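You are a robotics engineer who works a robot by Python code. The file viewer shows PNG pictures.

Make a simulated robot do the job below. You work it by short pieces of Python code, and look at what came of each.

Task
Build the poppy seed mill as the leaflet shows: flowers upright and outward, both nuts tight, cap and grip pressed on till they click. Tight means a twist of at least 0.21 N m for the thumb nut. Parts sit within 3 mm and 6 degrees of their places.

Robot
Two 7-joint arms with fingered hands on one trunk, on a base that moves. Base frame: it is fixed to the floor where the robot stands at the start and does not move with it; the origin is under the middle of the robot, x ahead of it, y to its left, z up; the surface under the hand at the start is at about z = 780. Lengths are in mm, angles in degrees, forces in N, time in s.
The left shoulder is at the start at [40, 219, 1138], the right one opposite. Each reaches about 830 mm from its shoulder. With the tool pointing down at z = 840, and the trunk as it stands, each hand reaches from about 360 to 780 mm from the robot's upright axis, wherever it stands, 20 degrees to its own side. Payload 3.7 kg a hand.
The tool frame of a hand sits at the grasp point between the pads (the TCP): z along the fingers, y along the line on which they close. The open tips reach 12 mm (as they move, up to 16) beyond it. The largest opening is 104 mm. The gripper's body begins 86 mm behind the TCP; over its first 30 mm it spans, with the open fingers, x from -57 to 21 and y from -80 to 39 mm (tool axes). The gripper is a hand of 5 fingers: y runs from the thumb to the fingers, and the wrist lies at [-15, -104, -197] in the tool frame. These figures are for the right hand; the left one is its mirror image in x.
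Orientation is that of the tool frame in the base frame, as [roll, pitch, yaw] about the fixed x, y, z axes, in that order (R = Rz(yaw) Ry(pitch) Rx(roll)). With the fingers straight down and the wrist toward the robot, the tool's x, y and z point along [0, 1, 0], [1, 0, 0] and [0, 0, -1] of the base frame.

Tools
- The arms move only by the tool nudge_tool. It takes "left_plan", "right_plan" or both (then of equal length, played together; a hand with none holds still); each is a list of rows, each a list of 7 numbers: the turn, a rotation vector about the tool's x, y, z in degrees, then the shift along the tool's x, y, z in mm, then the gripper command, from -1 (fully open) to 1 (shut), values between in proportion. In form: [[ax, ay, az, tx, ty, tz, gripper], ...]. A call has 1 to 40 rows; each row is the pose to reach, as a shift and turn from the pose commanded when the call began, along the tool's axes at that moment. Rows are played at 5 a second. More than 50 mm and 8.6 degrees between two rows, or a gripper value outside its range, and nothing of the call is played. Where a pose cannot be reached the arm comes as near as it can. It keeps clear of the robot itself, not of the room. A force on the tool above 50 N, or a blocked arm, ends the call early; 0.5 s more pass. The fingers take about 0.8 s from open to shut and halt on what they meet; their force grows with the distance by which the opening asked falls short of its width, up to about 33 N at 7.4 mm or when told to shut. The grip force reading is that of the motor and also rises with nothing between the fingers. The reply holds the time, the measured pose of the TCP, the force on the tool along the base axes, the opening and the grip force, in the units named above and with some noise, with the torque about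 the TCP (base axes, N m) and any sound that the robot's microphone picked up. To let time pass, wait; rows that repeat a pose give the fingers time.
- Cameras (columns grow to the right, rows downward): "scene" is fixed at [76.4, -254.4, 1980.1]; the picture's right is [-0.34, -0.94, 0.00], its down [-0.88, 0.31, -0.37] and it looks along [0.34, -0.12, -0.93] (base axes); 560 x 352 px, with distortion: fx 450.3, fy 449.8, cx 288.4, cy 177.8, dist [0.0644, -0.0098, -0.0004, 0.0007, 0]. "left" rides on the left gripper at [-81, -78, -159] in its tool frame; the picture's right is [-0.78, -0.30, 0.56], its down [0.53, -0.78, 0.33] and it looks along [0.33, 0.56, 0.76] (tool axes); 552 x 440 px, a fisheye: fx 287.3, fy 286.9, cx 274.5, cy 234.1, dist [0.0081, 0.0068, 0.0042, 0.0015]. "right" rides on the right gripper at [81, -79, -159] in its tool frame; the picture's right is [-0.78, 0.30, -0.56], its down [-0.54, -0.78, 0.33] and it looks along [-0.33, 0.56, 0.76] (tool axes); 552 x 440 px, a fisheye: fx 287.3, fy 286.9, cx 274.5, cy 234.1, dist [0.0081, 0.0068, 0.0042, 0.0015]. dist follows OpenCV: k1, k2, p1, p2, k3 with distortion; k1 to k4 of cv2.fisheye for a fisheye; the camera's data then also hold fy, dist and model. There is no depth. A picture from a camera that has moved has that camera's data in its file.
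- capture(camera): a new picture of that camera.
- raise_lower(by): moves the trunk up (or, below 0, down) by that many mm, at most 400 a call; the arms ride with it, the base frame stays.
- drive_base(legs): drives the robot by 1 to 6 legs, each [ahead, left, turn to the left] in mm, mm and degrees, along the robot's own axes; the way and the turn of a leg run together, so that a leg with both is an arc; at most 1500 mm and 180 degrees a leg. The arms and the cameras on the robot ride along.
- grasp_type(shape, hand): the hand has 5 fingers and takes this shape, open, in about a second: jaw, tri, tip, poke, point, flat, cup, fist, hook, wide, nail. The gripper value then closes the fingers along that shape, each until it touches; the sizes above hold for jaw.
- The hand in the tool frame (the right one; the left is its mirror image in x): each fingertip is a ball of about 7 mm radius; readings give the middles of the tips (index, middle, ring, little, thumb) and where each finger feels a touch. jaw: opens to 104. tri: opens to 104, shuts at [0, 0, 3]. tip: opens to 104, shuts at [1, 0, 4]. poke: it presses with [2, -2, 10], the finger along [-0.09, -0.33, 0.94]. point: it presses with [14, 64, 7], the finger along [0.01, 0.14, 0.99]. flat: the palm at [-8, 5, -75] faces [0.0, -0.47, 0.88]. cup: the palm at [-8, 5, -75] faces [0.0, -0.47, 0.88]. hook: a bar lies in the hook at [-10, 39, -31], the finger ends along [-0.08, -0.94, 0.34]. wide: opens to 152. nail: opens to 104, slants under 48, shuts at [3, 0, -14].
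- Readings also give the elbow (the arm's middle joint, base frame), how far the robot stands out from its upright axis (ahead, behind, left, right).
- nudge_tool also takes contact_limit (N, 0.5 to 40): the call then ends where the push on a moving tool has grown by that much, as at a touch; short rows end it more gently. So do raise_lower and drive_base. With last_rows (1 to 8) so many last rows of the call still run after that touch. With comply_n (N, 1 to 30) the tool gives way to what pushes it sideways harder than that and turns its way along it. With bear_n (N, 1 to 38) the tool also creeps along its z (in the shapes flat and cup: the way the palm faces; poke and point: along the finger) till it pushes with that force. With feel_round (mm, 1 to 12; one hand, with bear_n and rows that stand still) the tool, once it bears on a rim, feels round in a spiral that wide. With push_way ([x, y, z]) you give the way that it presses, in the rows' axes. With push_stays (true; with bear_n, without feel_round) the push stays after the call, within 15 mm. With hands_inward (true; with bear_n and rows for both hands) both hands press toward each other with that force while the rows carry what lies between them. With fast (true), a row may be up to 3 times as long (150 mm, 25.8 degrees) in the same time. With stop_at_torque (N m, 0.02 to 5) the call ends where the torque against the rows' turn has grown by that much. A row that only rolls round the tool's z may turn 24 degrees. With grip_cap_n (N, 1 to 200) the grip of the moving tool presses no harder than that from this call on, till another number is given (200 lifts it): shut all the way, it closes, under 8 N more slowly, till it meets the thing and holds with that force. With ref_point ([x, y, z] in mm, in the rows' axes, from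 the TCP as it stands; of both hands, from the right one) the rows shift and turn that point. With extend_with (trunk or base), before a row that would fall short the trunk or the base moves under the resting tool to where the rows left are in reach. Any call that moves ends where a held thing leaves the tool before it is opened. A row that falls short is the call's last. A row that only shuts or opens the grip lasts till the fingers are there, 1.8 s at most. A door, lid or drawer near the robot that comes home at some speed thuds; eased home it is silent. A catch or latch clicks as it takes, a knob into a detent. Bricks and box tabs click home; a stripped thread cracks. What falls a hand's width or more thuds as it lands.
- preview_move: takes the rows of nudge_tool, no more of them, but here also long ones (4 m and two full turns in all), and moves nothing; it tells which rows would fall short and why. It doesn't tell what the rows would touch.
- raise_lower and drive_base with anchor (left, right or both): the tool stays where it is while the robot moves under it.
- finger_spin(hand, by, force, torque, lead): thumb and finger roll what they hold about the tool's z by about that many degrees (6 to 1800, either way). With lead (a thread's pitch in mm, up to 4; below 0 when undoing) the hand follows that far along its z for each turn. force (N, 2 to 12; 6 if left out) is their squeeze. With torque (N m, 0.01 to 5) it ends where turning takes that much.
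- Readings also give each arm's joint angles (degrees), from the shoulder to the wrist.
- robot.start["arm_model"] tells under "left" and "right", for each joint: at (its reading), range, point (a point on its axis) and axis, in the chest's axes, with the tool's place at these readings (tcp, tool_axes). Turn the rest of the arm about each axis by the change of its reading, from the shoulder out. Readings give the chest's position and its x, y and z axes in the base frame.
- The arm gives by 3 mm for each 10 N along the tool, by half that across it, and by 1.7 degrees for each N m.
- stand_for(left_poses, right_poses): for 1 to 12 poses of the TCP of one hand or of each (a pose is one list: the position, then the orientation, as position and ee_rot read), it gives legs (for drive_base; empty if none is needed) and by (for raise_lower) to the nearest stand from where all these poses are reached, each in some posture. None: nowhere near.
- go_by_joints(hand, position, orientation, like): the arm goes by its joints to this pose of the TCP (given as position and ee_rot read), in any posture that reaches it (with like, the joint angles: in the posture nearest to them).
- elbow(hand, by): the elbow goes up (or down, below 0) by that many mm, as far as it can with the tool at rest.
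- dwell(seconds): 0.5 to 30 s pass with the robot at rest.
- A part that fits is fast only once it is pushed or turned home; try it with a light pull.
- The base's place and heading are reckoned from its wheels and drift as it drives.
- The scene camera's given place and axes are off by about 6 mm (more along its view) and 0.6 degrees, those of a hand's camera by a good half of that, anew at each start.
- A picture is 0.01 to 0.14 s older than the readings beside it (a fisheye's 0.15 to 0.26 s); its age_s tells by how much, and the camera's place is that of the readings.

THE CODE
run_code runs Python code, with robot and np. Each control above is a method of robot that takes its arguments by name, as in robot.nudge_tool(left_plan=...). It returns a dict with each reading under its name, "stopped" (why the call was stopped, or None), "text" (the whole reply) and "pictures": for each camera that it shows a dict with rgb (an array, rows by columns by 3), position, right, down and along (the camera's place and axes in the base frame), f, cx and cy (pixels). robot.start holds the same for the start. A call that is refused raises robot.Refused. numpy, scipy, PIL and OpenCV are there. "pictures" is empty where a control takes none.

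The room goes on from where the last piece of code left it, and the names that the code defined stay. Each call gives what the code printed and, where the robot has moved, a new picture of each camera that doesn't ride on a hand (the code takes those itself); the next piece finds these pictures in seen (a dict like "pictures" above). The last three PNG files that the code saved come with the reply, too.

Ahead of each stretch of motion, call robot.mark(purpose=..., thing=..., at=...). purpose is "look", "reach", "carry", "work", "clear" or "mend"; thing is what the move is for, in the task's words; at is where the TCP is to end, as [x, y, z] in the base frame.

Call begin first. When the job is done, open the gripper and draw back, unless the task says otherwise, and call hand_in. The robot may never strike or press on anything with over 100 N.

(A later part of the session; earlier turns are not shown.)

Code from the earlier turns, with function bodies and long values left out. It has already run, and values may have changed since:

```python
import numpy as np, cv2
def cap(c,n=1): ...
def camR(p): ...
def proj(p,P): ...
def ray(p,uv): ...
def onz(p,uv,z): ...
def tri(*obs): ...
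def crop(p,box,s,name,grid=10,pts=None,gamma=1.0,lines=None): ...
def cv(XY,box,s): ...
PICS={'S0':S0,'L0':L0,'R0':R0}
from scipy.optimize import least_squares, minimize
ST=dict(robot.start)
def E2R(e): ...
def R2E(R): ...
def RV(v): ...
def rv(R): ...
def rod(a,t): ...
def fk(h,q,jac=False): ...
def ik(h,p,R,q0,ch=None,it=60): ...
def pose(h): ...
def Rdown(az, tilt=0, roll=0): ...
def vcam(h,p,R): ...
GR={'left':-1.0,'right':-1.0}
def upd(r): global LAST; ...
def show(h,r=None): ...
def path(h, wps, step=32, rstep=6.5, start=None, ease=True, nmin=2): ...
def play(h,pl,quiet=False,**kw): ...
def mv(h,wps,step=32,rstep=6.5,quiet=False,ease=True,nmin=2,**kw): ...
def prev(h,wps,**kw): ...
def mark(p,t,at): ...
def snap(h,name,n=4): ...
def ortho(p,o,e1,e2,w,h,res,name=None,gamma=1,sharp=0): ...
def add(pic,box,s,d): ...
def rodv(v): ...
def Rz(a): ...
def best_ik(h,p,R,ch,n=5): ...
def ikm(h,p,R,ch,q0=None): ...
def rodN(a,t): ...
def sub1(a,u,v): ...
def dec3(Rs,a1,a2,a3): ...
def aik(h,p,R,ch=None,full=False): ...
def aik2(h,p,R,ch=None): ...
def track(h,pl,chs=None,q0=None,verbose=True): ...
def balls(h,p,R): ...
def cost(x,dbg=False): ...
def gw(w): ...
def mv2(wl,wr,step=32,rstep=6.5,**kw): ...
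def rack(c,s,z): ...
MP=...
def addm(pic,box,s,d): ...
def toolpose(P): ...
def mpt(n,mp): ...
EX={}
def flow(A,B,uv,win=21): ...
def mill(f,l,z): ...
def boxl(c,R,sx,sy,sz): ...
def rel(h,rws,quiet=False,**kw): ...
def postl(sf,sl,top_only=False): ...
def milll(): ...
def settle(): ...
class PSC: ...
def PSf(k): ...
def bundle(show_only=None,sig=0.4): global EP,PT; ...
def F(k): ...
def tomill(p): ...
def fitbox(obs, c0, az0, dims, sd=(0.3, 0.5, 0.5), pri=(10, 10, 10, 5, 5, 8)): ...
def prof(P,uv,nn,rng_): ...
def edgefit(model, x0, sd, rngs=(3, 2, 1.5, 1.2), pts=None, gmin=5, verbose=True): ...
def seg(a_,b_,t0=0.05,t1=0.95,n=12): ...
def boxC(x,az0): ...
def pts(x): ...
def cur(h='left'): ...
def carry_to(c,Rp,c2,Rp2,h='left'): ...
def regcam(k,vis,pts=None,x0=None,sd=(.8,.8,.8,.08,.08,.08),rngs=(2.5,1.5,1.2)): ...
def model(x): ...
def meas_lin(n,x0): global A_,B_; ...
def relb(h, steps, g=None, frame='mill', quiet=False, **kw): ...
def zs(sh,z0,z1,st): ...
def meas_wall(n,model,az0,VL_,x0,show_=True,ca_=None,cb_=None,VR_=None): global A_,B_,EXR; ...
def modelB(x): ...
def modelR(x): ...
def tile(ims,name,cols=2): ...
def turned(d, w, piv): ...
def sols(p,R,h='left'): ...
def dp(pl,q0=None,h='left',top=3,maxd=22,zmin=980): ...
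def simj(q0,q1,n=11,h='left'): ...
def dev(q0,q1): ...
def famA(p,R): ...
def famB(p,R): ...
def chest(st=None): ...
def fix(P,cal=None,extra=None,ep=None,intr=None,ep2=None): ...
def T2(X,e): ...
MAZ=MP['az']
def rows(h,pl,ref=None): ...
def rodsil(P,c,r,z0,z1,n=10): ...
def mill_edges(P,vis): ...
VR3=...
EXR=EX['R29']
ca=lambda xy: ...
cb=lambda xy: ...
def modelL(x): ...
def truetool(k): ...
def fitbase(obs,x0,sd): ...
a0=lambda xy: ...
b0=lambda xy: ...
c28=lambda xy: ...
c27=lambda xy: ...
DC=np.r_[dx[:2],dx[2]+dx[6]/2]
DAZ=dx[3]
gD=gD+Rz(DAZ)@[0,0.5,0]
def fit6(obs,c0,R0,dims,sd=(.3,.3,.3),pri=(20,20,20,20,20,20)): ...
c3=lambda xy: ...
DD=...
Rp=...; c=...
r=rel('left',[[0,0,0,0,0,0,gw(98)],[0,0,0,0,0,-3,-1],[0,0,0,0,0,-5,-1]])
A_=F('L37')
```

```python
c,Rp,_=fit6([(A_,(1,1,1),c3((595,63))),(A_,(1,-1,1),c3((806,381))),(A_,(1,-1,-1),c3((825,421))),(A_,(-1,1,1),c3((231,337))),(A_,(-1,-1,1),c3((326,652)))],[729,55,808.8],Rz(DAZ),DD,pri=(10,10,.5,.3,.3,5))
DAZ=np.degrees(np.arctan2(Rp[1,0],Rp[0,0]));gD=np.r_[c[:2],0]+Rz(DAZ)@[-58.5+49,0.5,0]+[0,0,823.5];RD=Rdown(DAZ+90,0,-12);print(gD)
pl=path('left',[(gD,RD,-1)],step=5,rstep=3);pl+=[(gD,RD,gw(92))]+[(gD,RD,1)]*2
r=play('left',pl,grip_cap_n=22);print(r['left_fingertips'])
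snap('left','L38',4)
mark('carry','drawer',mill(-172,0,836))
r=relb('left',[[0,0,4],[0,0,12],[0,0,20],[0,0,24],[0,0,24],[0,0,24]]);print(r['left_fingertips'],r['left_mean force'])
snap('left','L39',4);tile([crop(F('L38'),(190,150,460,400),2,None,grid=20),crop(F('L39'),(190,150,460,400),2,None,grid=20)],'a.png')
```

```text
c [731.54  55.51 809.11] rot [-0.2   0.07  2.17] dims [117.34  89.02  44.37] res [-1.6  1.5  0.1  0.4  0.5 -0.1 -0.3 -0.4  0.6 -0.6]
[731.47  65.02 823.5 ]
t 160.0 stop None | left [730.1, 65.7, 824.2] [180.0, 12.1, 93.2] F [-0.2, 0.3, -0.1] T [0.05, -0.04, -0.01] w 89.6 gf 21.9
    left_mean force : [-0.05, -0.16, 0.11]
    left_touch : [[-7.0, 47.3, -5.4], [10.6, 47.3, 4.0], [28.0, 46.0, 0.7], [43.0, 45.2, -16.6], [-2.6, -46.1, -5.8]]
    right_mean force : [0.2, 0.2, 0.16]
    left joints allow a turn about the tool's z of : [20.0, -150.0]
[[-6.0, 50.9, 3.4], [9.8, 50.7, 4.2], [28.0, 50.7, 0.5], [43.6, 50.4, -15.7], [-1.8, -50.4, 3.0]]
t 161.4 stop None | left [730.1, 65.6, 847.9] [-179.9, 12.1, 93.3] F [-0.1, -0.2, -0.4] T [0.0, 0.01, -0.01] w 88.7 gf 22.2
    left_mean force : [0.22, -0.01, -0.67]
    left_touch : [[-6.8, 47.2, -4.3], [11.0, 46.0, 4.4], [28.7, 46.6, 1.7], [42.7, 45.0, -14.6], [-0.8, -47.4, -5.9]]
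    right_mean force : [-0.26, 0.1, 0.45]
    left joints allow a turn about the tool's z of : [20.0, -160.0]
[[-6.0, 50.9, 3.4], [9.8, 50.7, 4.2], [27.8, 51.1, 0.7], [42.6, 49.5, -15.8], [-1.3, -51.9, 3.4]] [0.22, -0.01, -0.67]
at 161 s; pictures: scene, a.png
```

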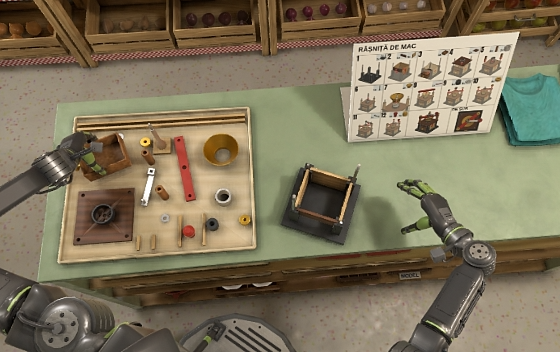

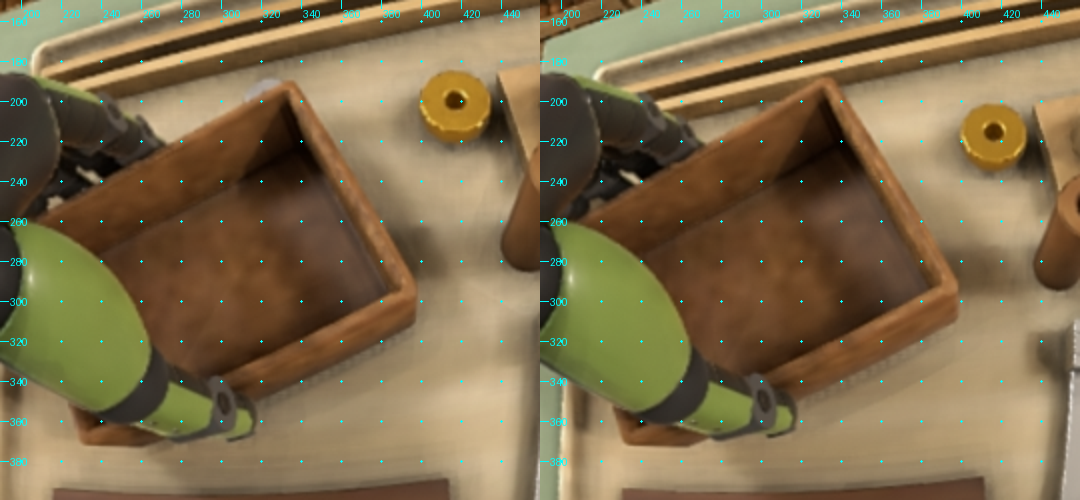

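```python
p,R=pose('left');Rr=lambda az:Rdown(az,0,-12);RP=Rr(MAZ+90)
wl=[(p+[-15,0,35],R),([640,30,910],Rr(8)),([500,-150,915],Rr(28)),(mill(-170,150,895),Rr(45)),(mill(-175,30,855),RP),(mill(-160,0,838),RP)]
t=prev('left',wl+[(mill(-87,0,834),RP)])['text']
if t.startswith('every'):
    r=mv('left',wl,step=32);settle();print(ST['left_fingertips'])
    snap('left','L40',6);snap('right','R40',6)
    p,R=pose('left');Rp=Rz(MAZ);c=p+Rp@[9.5,0,-15];LL=boxl(c,Rp,*DD)+milll()
    crop(F('L40'),(190,90,500,400),4,'a.png',gamma=0.7,lines=LL,grid=20);crop(fix(PICS['R40'],extra=EXR),(0,170,130,370),4,'b.png',gamma=0.65,lines=LL)
```

```text
29 every row is in reach
left fingertips at the last pose, as now bent (base frame): [[378.0, -387.0, 829.0], [365.0, -377.0, 825.0], [351.0, -367.0, 825.0], [336.0, -356.0, 838.0], [311.0, -466.0, 829.0]]
t 167.8 stop None | left [284.3, -378.3, 834.7] [179.9, 12.3, 142.3] F [-0.3, -0.2, -1.2] T [0.05, -0.01, 0.02] w 87.9 gf 21.9
    left_touch : [[-6.7, 45.9, -4.0], [11.5, 46.4, 4.2], [27.2, 44.4, 1.0], [42.7, 45.5, -14.4], [0.3, -47.1, -4.5]]
    left joints allow a turn about the tool's z of : [140.0, -200.0]
[[-6.0, 50.9, 3.4], [9.8, 50.7, 4.2], [27.2, 49.9, 1.1], [42.5, 50.3, -14.9], [-0.1, -52.4, 3.5]]
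at 168 s; pictures: scene, a.png, b.png
```

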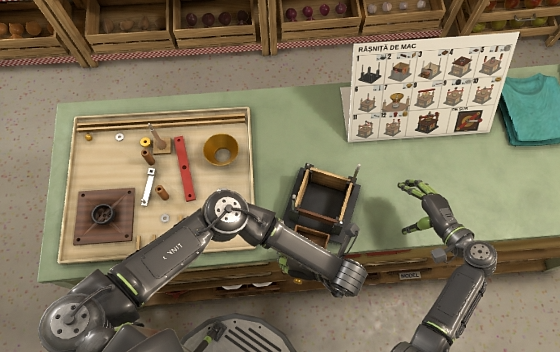

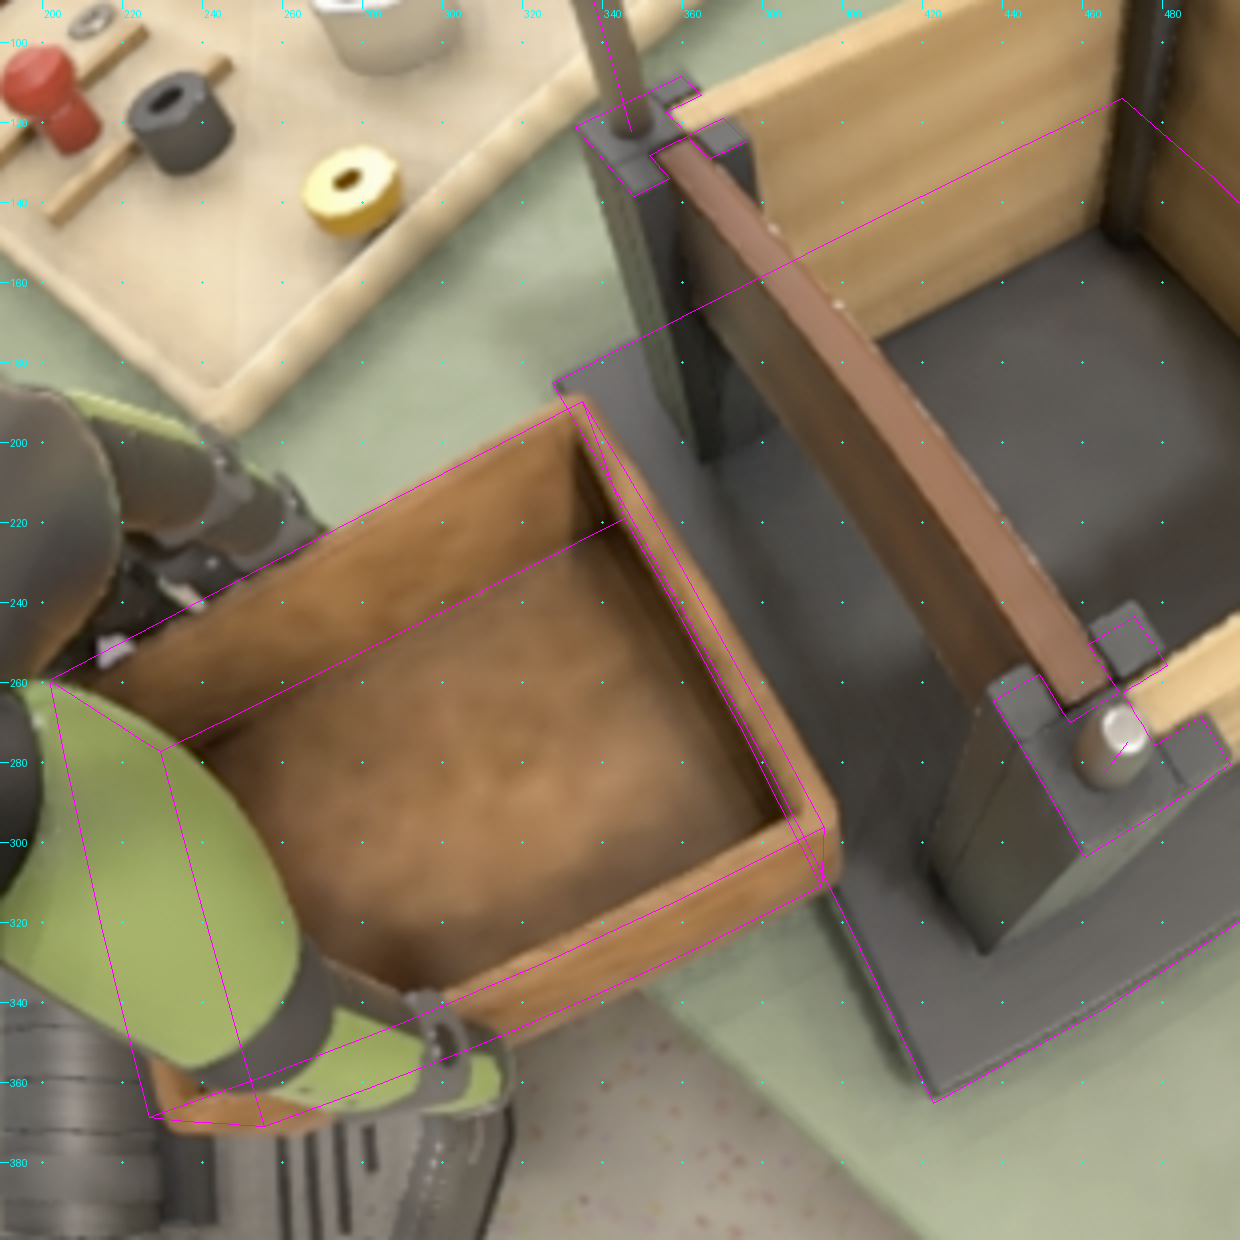

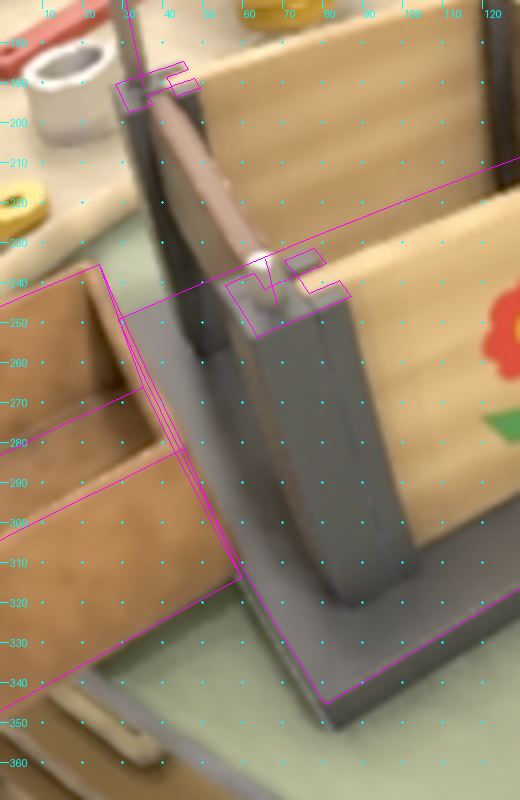

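```python
B_=regcam('R40',VR3,x0=EXR,sd=(1.5,1.5,1.5,.12,.12,.12));EXR=EX['R40']
A_=regcam('L40',[('Rzp',.03,.4),'FRoo',('FRoi',.1,.9),('FLoo',.2,.9),('Fzp',.02,.2),('Lzp',.02,.1,4),('rodFL',885,905)],pts={'-po,-po,zq':cv((1087,858),(190,90),4),'-pi,-pi,zq':cv((1132,600),(190,90),4),'-po,-pi,zq':cv((985,688),(190,90),4),'-po,po,zq':cv((575,125),(190,90),4)})
ca=lambda xy:cv(xy,(190,90),4);cb=lambda xy:cv(xy,(0,170),4)
c,Rp,_=fit6([(A_,(1,1,1),ca((580,392))),(A_,(1,-1,1),ca((838,808))),(A_,(1,-1,-1),ca((843,874))),(A_,(-1,-1,1),ca((170,1128))),(B_,(1,1,1),cb((101,261))),(B_,(1,-1,1),cb((186,447))),(B_,(1,-1,-1),cb((240,580)))],c,Rz(MAZ),DD,sd=(1,1,1))
def modelD(x):
    C,_,_=boxC(x,0)
    return [(A_,seg(C(1,1,1),C(-1,1,1),.05,.4)),(A_,seg(C(1,1,1),C(1,-1,1),.05,.9)),(A_,seg(C(1,-1,-1),C(-1,-1,-1),.08,.5)),(A_,seg(C(-1,-1,1),C(-1,-1,-1),.2,.8,5)),(A_,seg(C(-1,-1,1),C(-1,1,1),.03,.12,4)),
            (B_,seg(C(1,1,1),C(-1,1,1),.03,.25)),(B_,seg(C(1,-1,-1),C(-1,-1,-1),.05,.45)),(B_,seg(C(1,1,1),C(1,-1,1),.05,.9))]
x=edgefit(modelD,np.r_[tomill(c),rv(Rz(MAZ).T@Rp),_],[10,10,10,5,5,5,1,1,1]);C,c,Rp=boxC(x,0);DD=x[6:]
print([(s,tomill(C(*s)).round(1)) for s in[(1,1,-1),(1,-1,-1),(1,1,1),(1,-1,1),(-1,0,-1)]])
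```

```text
x [ 0.24  0.09  1.68  0.13 -0.05  0.04] sd [0.41 0.63 0.55 0.1  0.09 0.08]
  edge res ['-0.2/0.1/12', '0.2/0.2/12', '0.1/1.1/8', '0.1/0.2/12', '1.0/0.1/12', '-0.6/0.2/12', '-0.4/0.6/11', '-0.3/0.4/10', '-0.1/0.7/10', '-0.1/0.1/10', '0.2/0.1/10', '0.6/0.2/10']
x [ 0.2   0.74  0.25 -0.01  0.02 -0.12] sd [0.26 0.3  0.28 0.07 0.06 0.05]
  edge res ['0.2/0.1/12', '-0.1/0.3/12', '-1.0/0.4/5', '-0.2/0.1/12', '-0.0/0.1/12', '-0.1/0.0/4', '0.3/0.3/10', '0.4/0.7/9']
c [ 292.92 -386.11  818.14] rot [-0.02 -1.38  1.56] dims [117.25  89.89  45.13] res [ 0.1  0.   0.1  1.5 -1.2 -0.  -0.  -0.2 -1.6  0.7  0.6 -0.9  2.2 -1.7]
x [-146.35   -2.1   820.13   -0.69   -3.2     1.04  117.18   89.35   45.65] sd [0.15 0.24 0.49 0.43 0.6  0.17 0.6  0.38 0.54]
  edge res ['0.0/0.4/12', '0.1/0.3/11', '-0.0/0.2/12', '-0.1/0.2/5', '-0.1/0.2/4', '0.1/0.1/11', '0.1/0.3/12', '0.1/0.5/12']
[((1, 1, -1), array([-87.4,  43.4, 800.1])), ((1, -1, -1), array([-85.8, -46. , 801.2])), ((1, 1, 1), array([-89.9,  43.9, 845.6])), ((1, -1, 1), array([-88.4, -45.4, 846.8])), ((-1, 0, -1), array([-203.6,   -3.4,  794.1]))]
at 168 s; pictures: none, as the robot has not moved
```

```python
tp,tR=carry_to(c,Rp,mill(-135,0,819.2),Rz(MAZ)@rodv([0,-.6,0]));print(tomill(tp),R2E(tR))
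r=mv('left',[(tp,tR)],step=5,rstep=1.5,contact_limit=4);settle()
snap('left','L41',6);snap('right','R41',6)
B_=regcam('R41',VR3[:2]+VR3[3:],x0=EXR,sd=(1.5,1.5,1.5,.12,.12,.12));EXR=EX['R41']
A_=regcam('L41',[('Rzp',.03,.4),'FRoo',('FRoi',.3,.9),('FLoo',.4,.9),('Fzp',.02,.15),('Lzp',.02,.1,4),('rodFL',885,905)],x0=EX['L40'])
x=edgefit(modelD,np.r_[-135,0,819.2,0,-.6,0,DD],[10,10,10,5,5,5,.5,.5,.5]);C,c,Rp=boxC(x,0)
print([(s,tomill(C(*s)).round(1)) for s in[(1,1,-1),(1,-1,-1),(1,1,1),(1,-1,1),(-1,0,-1)]])
LL=boxl(c,Rp,*x[6:])
tile([crop(A_,(300,160,470,345),3,None,gamma=0.7,lines=LL,grid=0),crop(B_,(0,215,100,335),5,None,gamma=0.65,lines=LL,grid=0)],'a.png')
```

```text
[-146.64    2.84  834.05] [179.01   9.69 141.14]
t 169.4 stop None | left [295.3, -384.9, 834.2] [179.3, 9.5, 141.0] F [0.2, 0.6, -0.8] T [0.01, 0.0, 0.0] w 87.9 gf 22.1
    left_touch : [[-7.3, 45.7, -4.2], [10.9, 45.9, 3.3], [27.3, 45.5, 1.4], [42.5, 45.0, -14.3], [0.2, -46.9, -5.3]]
    left joints allow a turn about the tool's z of : [190.0, -200.0]
x [0.15 0.18 0.54 0.11 0.02 0.16] sd [0.39 0.63 0.55 0.1  0.08 0.08]
  edge res ['-0.2/0.1/12', '0.2/0.1/12', '0.1/0.2/12', '0.5/0.1/12', '-0.6/0.7/12', '-0.2/0.7/8', '-0.5/0.3/10', '-0.1/0.6/10', '-0.1/0.1/10', '0.0/0.1/10', '0.4/0.1/10']
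x [ 0.82  0.28  0.48 -0.03  0.06 -0.34] sd [0.26 0.33 0.3  0.07 0.07 0.05]
  edge res ['0.1/0.1/12', '0.1/0.2/12', '-0.8/0.6/11', '-0.1/0.4/12', '0.0/0.6/12', '-0.0/0.1/4', '0.2/0.1/10', '0.5/0.1/10']
x [-134.66    0.03  819.79    0.04   -0.16   -0.42  116.87   89.48   45.5 ] sd [0.14 0.2  0.36 0.42 0.51 0.17 0.4  0.28 0.37]
  edge res ['0.0/0.2/12', '-0.1/0.1/10', '-0.0/0.2/12', '-0.1/0.2/5', '0.1/0.2/4', '-0.3/0.7/12', '0.0/0.4/12', '0.5/0.4/11']
[((1, 1, -1), array([-75.8,  44.3, 797.2])), ((1, -1, -1), array([-76.5, -45.1, 797.2])), ((1, 1, 1), array([-76. ,  44.3, 842.7])), ((1, -1, 1), array([-76.6, -45.2, 842.7])), ((-1, 0, -1), array([-193. ,    0.5,  796.9]))]
at 170 s; pictures: scene, a.png
```

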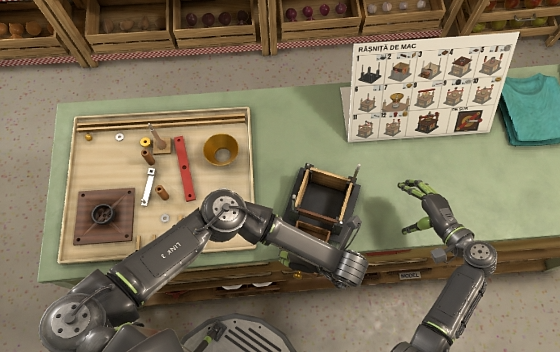

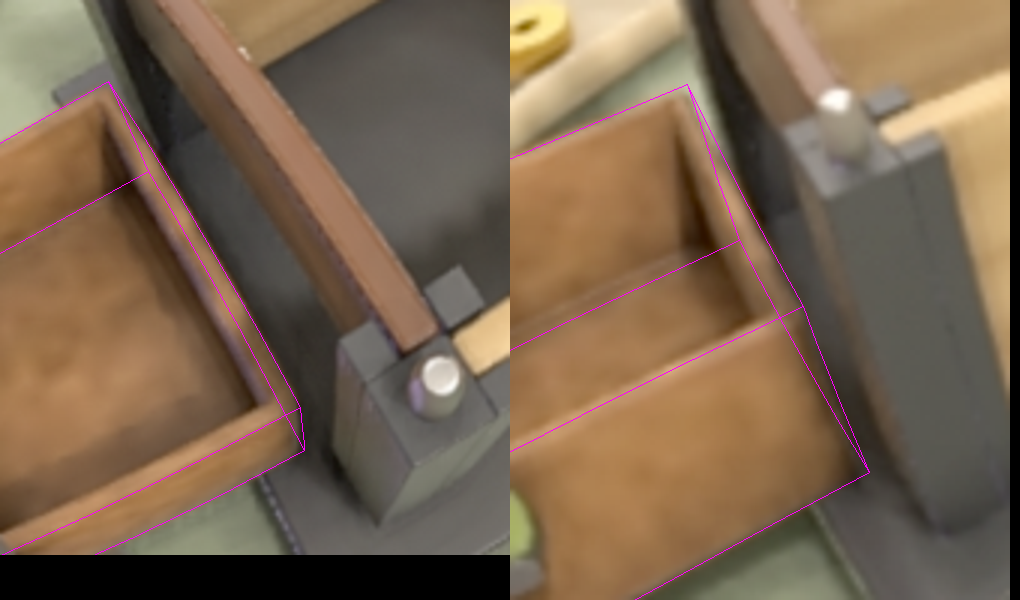

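```python
print(tomill(pose('left')[0]))
st=[[0,0,-1.2,0,0,.4]]+[[f,0,-1.2,0,0,.4] for f in[3,6,10,14]+list(np.arange(19,58,5))+[57.5]]+[[57.5,0,-2.2,0,0,.4],[57.5,0,-2.8,0,0,.4]]
r=relb('left',st,contact_limit=3.5);print(tomill(pose('left')[0]))
snap('left','L42',4);snap('right','R42',4)
tile([crop(F('L42'),(200,140,470,400),2,None,gamma=0.7,grid=0),crop(F('R42'),(0,170,140,350),3,None,gamma=0.65,grid=0)],'a.png')
```

```text
[-146.29    1.96  834.3 ]
t 173.8 stop stopped in row 16 (left hand): the force on the tool changed by as much as was asked; the commanded pose now lies on the row's line, as far along as the tool got | left [341.3, -419.4, 833.7] [179.4, 9.6, 141.5] F [-0.2, -0.1, 0.7] T [-0.07, 0.08, -0.02] w 88.4 gf 21.9
    left_touch : [[-7.0, 45.9, -4.1], [11.5, 46.1, 4.4], [27.8, 45.1, 0.5], [43.1, 45.6, -14.1], [-0.9, -47.2, -5.1]]
    left joints allow a turn about the tool's z of : [170.0, -190.0]
    stopped in row 16 (left hand) : the force on the tool changed by as much as was asked; the commanded pose now lies on the row's line, as far along as the tool got
[-88.63   2.91 833.7 ]
at 174 s; pictures: scene, a.png
```

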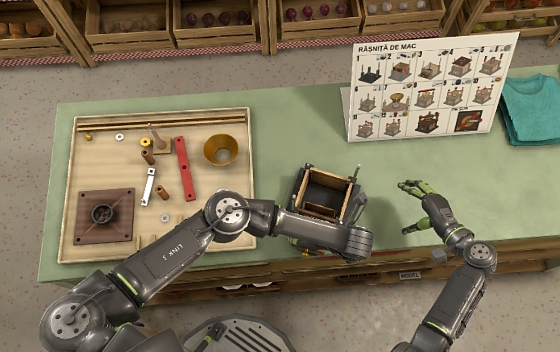

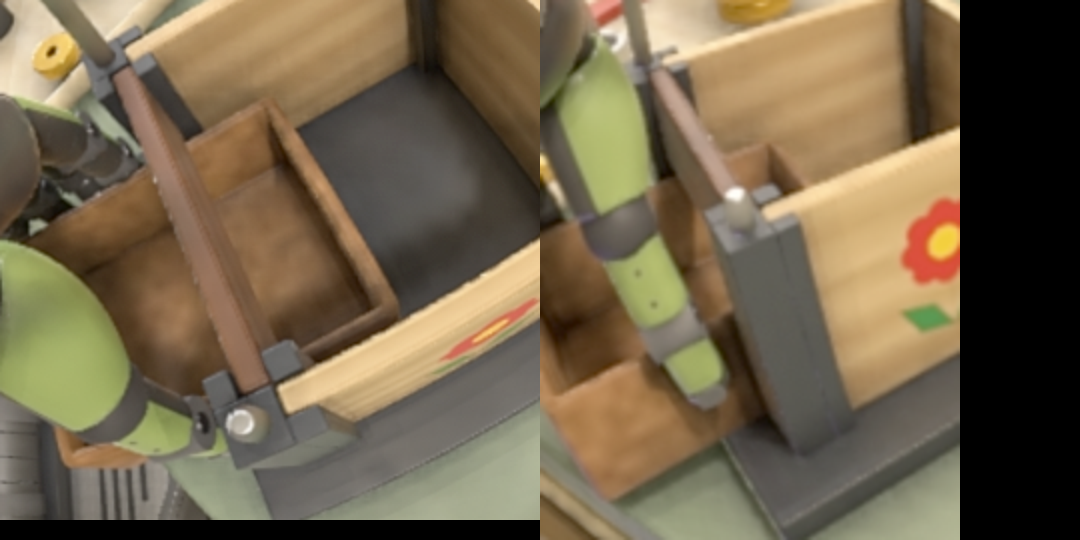

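```python
p,R=pose('left');RQ=Rdown(MAZ+96,0,-32)
wl=[(mill(-100,2,839),R),(mill(-150,1,840),Rdown(MAZ+92,0,-18)),(mill(-158,0,834),Rdown(MAZ+94,0,-26),gw(66)),(mill(-153,0,823),RQ,gw(38))]
GR['left']=-1
t=prev('left',wl+[(mill(-68,0,823),RQ)])['text']
if t.startswith('every'):
    mark('reach','drawer front',wl[-1][0])
    r=rel('left',[[0,0,0,0,0,0,gw(96)],[0,0,0,0,0,0,-1]],quiet=True)
    r=mv('left',wl,step=14,rstep=4);settle();print(ST['left_fingertips'])
    snap('left','L43',4);snap('right','R43',4);LL=boxl(mill(-77,0,817.5),Rz(MAZ),*DD)
    tile([crop(F('L43'),(220,200,490,440),3,None,gamma=0.7,grid=0,lines=LL),crop(fix(PICS['R43'],extra=EXR),(0,170,140,390),3,None,gamma=0.65,grid=0,lines=LL)],'a.png')
```

```text
9 every row is in reach
left fingertips at the last pose, as now bent (base frame): [[387.0, -396.0, 823.0], [375.0, -388.0, 814.0], [361.0, -380.0, 807.0], [343.0, -369.0, 813.0], [329.0, -480.0, 820.0]]
t 178.1 stop None | left [286.4, -382.0, 822.3] [179.5, 31.9, 147.9] F [0.2, 0.5, -0.8] T [0.0, 0.0, 0.0] w 40.5 gf 10.5
    left joints allow a turn about the tool's z of : [140.0, -170.0]
[[-5.2, 25.9, 3.8], [10.7, 26.0, 3.8], [27.4, 26.9, 0.8], [42.5, 29.0, -12.8], [1.0, -26.0, 3.2]]
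at 179 s; pictures: scene, a.png
```

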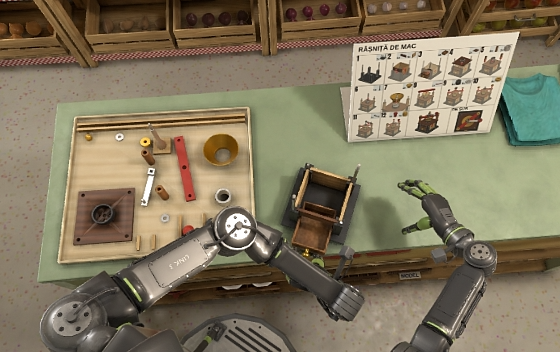

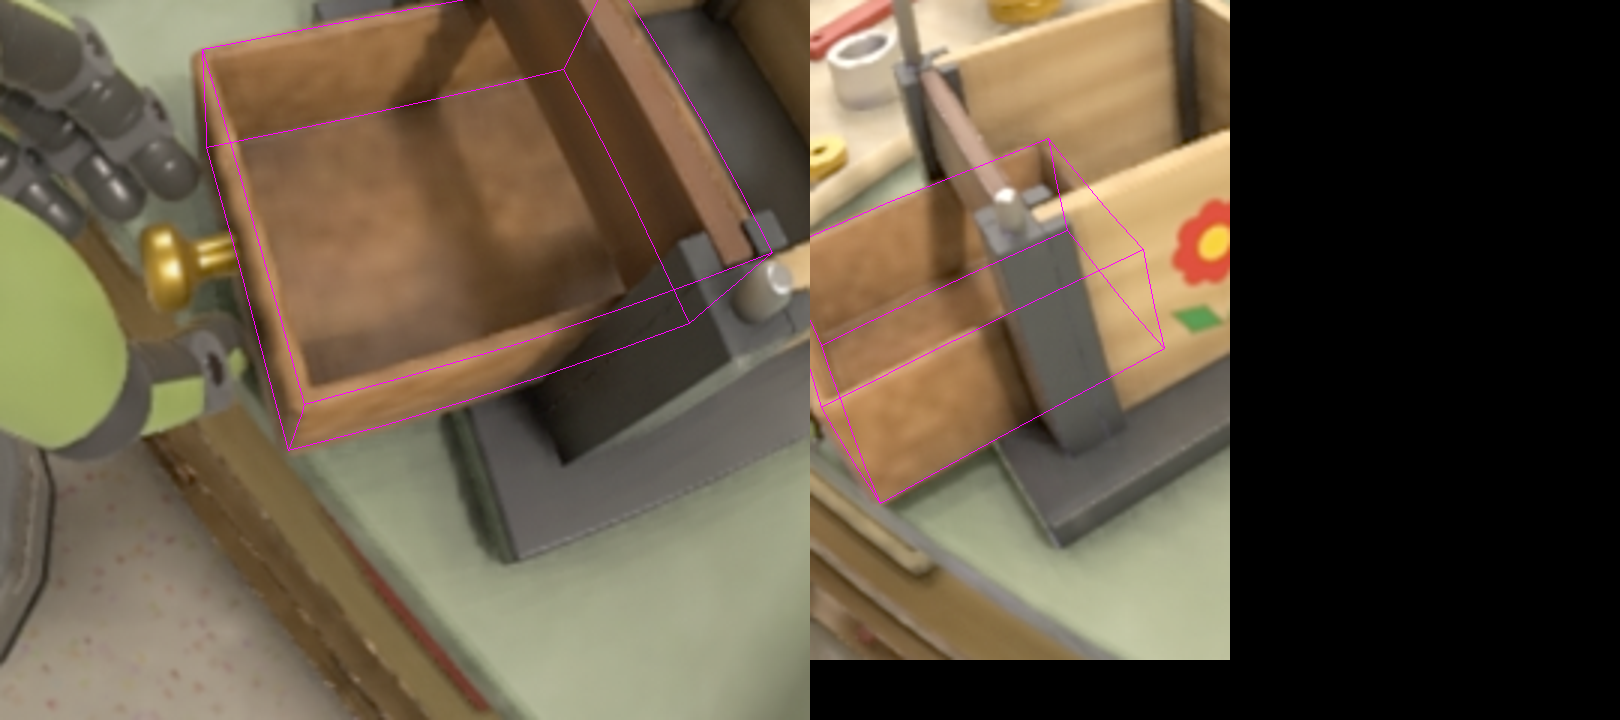

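```python
mark('work','drawer',mill(-71,0,822));print(tomill(pose('left')[0]))
r=relb('left',[[f,0,0] for f in list(np.arange(5,76,5))+[78,81,84,87,90]],contact_limit=3);print(tomill(pose('left')[0]));settle()
snap('left','L44',6);snap('right','R44',6);LL=boxl(mill(-2.5,0,817.5),Rz(MAZ),*DD)
tile([crop(F('L44'),(220,100,520,400),3,None,gamma=0.7,grid=0,lines=LL),crop(fix(PICS['R44'],extra=EXR),(0,170,140,390),4,None,gamma=0.65,grid=0,lines=LL)],'a.png')
```

```text
[-154.94   -1.07  822.3 ]
t 182.6 stop stopped in row 18 (left hand): the force on the tool changed by as much as was asked; the commanded pose now lies on the row's line, as far along as the tool got | left [348.9, -429.2, 823.6] [179.5, 31.8, 147.8] F [-0.3, 0.9, -0.1] T [0.0, 0.0, -0.02] w 36.9 gf 0.0
    left_touch : [None, None, None, None, [-3.6, -29.1, 11.7]]
    left joints allow a turn about the tool's z of : [130.0, -180.0]
    stopped in row 18 (left hand) : the force on the tool changed by as much as was asked; the commanded pose now lies on the row's line, as far along as the tool got
[-76.63  -0.19 823.6 ]
at 183 s; pictures: scene, a.png
```

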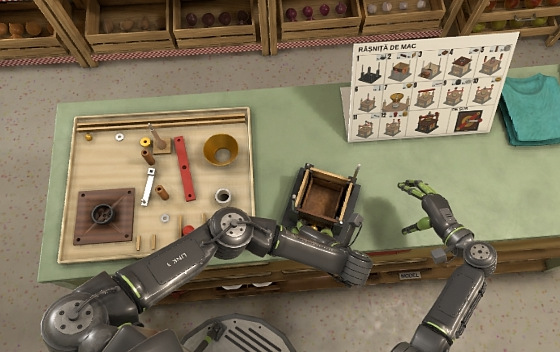

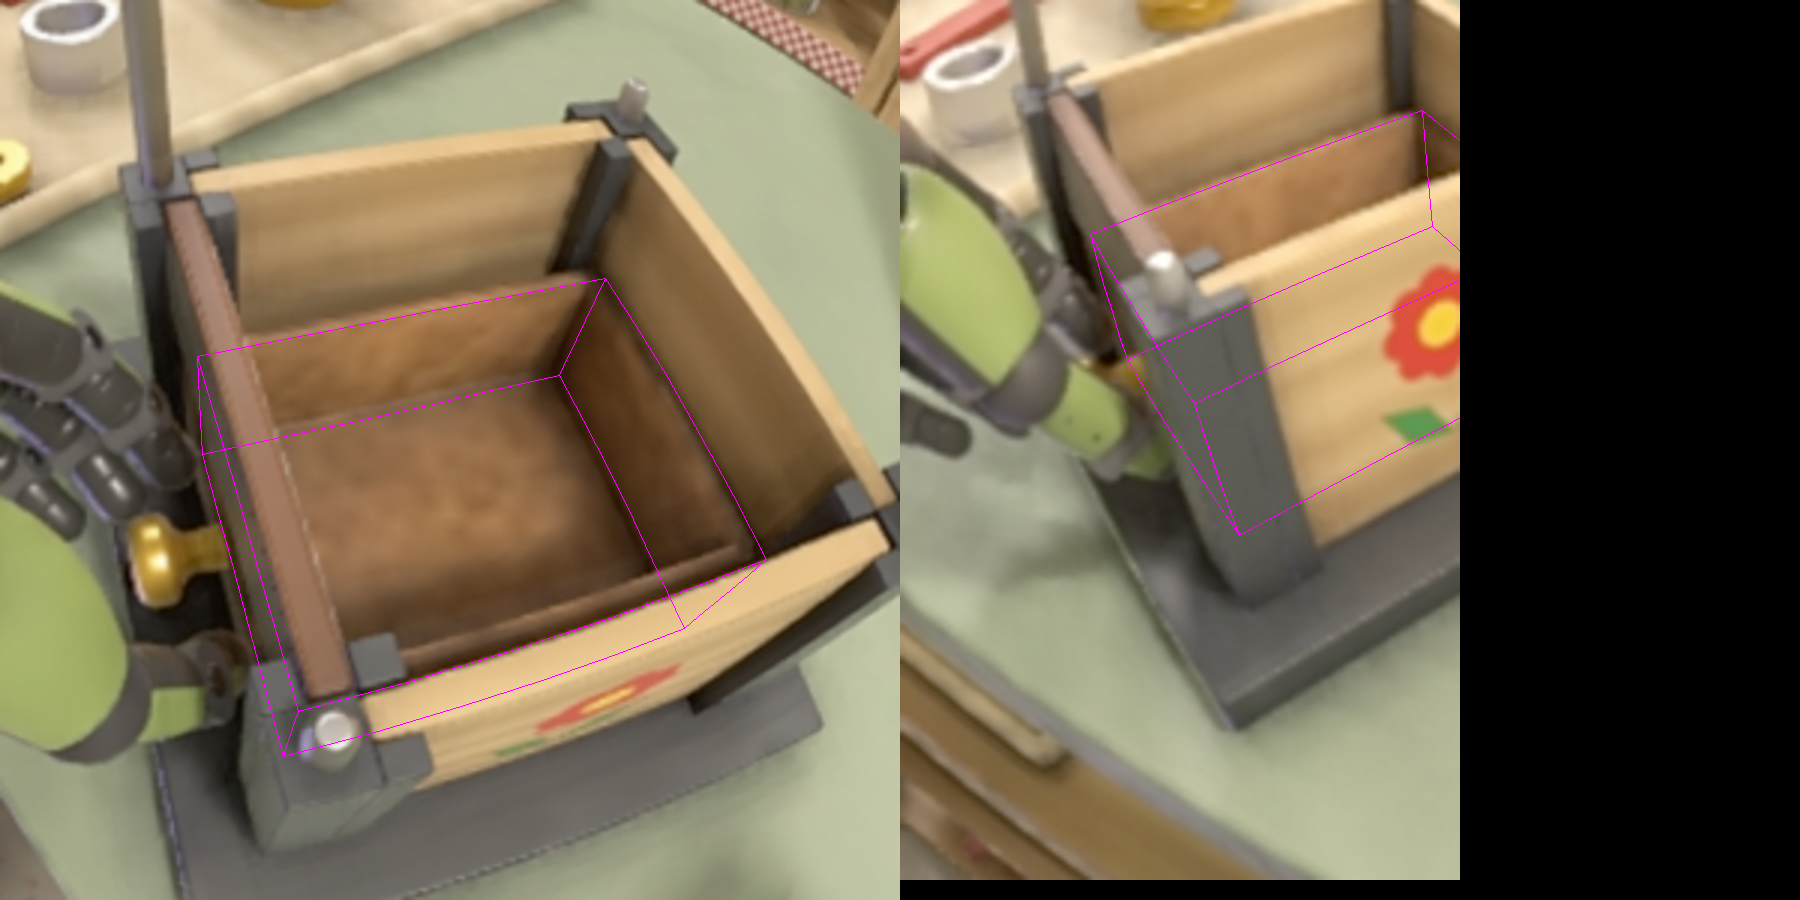

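```python
import inspect
print(pose('left')[0], tomill(pose('left')[0]))
print(DD, list(PICS.keys())[-8:])
```

```text
[ 348.9 -429.6  823.6] [-76.38  -0.51 823.6 ]
[117.18  89.35  45.65] ['L41', 'R41', 'L42', 'R42', 'L43', 'R43', 'L44', 'R44']
at 183 s; pictures: none, as the robot has not moved
```

```python
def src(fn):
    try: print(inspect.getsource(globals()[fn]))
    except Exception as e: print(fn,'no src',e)
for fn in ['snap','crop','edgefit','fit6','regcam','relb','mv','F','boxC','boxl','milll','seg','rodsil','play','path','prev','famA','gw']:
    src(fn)
from PIL import Image
P=PICS['L44']
Image.fromarray(P['rgb'].astype(np.uint8)).resize((1104,880),Image.LANCZOS).save('a.png')
P=PICS['R44']
Image.fromarray(P['rgb'].astype(np.uint8)).resize((1104,880),Image.LANCZOS).save('b.png')
```

```text
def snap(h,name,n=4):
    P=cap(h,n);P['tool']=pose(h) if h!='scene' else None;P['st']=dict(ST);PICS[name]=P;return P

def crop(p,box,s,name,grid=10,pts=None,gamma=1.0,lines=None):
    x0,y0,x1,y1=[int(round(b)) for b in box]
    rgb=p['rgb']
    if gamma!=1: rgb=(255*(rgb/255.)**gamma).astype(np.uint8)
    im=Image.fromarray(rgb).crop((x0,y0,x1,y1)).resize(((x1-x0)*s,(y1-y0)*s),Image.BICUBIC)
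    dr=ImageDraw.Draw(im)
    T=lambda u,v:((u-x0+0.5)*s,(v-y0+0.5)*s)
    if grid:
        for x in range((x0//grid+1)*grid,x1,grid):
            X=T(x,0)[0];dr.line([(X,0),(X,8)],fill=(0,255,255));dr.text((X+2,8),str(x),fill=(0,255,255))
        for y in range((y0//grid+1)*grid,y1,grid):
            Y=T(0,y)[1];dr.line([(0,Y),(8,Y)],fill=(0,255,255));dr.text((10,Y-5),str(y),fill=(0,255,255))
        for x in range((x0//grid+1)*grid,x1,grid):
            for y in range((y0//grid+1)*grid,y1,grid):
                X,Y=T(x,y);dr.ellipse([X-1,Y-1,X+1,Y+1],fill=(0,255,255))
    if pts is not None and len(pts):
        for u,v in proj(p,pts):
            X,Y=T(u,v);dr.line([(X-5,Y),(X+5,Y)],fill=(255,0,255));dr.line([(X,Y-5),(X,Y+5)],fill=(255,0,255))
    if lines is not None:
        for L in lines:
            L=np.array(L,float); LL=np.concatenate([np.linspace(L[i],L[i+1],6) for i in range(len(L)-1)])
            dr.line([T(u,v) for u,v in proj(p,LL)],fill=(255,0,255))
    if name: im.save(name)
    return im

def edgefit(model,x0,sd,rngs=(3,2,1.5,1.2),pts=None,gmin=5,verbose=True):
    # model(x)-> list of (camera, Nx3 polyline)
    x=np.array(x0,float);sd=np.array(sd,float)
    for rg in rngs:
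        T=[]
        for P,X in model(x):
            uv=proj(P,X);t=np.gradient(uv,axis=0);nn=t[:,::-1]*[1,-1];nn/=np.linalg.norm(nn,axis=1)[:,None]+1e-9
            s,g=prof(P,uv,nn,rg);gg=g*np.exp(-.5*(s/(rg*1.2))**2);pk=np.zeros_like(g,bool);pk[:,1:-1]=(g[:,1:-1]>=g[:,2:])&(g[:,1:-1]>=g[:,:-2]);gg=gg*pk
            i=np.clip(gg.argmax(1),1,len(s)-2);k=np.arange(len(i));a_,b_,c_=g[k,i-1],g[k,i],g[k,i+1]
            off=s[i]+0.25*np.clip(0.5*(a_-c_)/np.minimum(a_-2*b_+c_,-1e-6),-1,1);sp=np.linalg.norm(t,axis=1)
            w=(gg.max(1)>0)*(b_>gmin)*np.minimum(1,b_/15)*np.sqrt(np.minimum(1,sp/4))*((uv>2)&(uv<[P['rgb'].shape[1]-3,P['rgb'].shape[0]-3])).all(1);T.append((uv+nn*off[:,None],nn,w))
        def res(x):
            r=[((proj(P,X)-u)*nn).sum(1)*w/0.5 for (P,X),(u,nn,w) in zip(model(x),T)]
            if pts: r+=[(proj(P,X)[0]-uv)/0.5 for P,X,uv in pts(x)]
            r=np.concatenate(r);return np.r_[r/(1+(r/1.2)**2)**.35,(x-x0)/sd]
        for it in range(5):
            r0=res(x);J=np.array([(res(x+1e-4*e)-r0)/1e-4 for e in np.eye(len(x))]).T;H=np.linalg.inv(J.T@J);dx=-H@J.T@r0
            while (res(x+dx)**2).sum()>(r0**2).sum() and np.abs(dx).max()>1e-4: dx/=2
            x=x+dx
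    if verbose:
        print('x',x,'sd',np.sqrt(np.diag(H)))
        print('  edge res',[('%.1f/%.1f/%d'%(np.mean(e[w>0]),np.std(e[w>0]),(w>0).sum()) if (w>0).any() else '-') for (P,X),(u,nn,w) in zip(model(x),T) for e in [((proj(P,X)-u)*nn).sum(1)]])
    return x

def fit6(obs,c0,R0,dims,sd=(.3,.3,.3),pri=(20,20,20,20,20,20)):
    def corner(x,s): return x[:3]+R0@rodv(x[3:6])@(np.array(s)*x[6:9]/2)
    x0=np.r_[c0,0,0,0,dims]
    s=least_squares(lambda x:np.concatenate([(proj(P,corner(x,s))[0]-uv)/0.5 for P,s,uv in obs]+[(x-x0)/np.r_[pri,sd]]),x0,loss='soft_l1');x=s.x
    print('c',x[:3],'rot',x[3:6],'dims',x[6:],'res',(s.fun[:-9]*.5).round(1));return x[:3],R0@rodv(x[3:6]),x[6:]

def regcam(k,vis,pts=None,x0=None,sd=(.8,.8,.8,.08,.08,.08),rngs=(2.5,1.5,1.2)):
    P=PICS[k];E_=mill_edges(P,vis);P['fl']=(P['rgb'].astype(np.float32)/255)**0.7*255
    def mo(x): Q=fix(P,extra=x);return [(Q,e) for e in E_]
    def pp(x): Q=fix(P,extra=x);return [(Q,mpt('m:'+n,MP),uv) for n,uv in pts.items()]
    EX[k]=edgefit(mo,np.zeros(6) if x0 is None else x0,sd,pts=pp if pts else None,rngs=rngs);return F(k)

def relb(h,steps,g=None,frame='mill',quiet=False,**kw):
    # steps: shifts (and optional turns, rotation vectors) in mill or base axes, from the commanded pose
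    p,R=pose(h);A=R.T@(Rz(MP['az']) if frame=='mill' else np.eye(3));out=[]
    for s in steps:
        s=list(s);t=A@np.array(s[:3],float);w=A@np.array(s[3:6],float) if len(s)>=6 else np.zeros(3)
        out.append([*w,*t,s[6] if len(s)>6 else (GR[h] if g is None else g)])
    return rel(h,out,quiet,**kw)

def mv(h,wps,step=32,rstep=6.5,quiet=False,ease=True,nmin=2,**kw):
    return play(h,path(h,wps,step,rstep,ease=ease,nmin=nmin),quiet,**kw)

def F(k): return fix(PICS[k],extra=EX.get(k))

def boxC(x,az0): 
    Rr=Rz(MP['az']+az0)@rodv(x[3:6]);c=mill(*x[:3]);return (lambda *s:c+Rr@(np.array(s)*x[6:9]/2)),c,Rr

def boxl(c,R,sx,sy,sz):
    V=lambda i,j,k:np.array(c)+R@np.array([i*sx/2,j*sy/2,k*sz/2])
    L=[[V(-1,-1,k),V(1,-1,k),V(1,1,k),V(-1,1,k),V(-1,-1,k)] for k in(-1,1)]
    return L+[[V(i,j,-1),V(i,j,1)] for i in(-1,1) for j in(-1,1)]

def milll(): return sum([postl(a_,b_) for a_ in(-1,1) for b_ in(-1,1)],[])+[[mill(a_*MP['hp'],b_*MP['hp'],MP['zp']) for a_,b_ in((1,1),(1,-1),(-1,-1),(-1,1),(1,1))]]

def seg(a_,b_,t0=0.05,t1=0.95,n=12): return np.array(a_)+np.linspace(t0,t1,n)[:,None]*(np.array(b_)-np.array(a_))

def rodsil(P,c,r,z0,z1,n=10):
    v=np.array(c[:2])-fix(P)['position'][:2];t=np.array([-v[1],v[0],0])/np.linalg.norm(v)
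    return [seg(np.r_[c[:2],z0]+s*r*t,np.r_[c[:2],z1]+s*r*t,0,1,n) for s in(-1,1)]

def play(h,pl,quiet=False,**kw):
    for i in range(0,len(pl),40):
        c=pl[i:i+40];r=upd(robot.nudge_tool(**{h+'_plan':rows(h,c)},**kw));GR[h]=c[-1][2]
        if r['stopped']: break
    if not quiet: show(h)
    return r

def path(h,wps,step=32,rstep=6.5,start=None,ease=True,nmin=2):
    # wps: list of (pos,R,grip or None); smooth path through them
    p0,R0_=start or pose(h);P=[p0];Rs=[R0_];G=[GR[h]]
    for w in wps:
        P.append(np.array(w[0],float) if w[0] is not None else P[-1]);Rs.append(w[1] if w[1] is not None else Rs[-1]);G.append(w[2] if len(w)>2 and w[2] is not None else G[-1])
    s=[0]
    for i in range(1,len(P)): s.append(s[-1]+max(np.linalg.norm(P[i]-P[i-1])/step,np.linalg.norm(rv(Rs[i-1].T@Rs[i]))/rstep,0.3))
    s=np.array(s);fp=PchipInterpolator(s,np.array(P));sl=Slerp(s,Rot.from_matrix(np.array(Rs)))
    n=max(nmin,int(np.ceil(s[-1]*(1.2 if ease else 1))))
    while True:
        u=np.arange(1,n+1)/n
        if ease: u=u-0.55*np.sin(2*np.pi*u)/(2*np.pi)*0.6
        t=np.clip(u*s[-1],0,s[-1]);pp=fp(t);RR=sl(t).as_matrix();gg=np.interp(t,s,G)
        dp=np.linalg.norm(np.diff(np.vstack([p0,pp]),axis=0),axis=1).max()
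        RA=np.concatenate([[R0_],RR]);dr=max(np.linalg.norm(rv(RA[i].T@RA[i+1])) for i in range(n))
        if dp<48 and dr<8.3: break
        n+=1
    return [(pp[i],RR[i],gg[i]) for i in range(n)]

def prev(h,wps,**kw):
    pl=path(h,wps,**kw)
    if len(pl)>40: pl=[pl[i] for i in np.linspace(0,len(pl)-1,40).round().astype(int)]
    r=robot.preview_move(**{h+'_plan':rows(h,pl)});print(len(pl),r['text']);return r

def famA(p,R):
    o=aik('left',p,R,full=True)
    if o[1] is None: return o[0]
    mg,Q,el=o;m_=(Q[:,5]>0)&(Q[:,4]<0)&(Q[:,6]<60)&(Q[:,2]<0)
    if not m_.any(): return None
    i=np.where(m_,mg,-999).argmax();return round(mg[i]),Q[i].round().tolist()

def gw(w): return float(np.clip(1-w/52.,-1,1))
at 183 s; pictures: a.png, b.png
```

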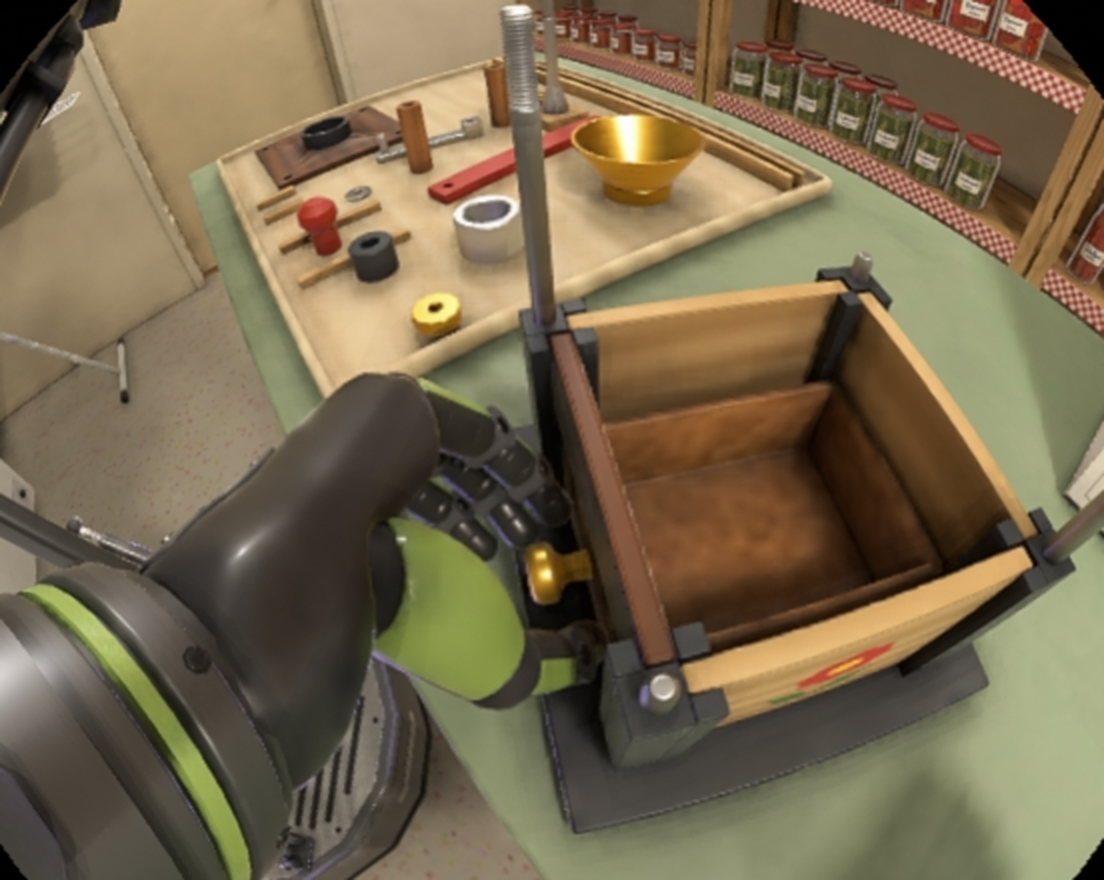

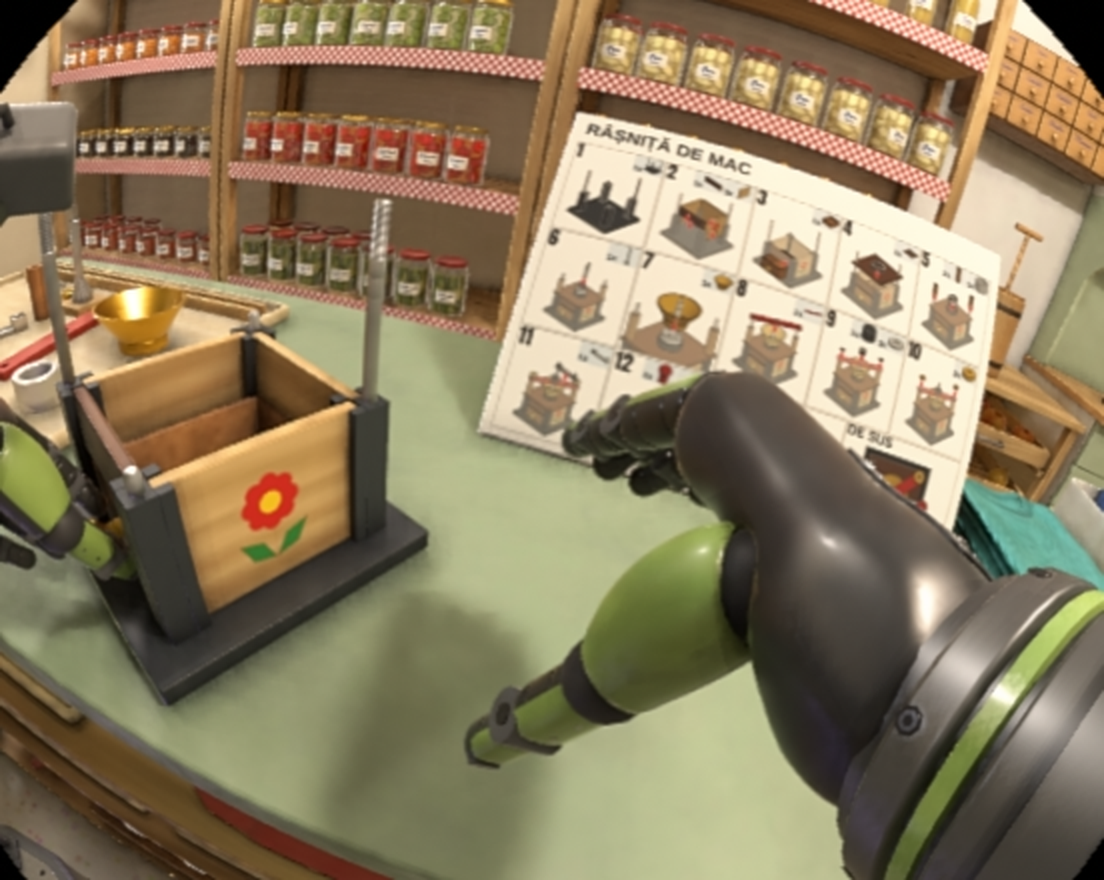

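```python
P=F('L44')
c=mill(-2.5,0,794.7+DD[2]/2);Rm=Rz(MP['az'])
a=crop(P,(250,120,550,420),4,'a.png',grid=20,gamma=0.7)
b=crop(P,(250,120,550,420),4,'b.png',grid=0,gamma=0.7,lines=milll()+boxl(c,Rm,*DD))
```

```text
at 183 s; pictures: a.png, b.png
```

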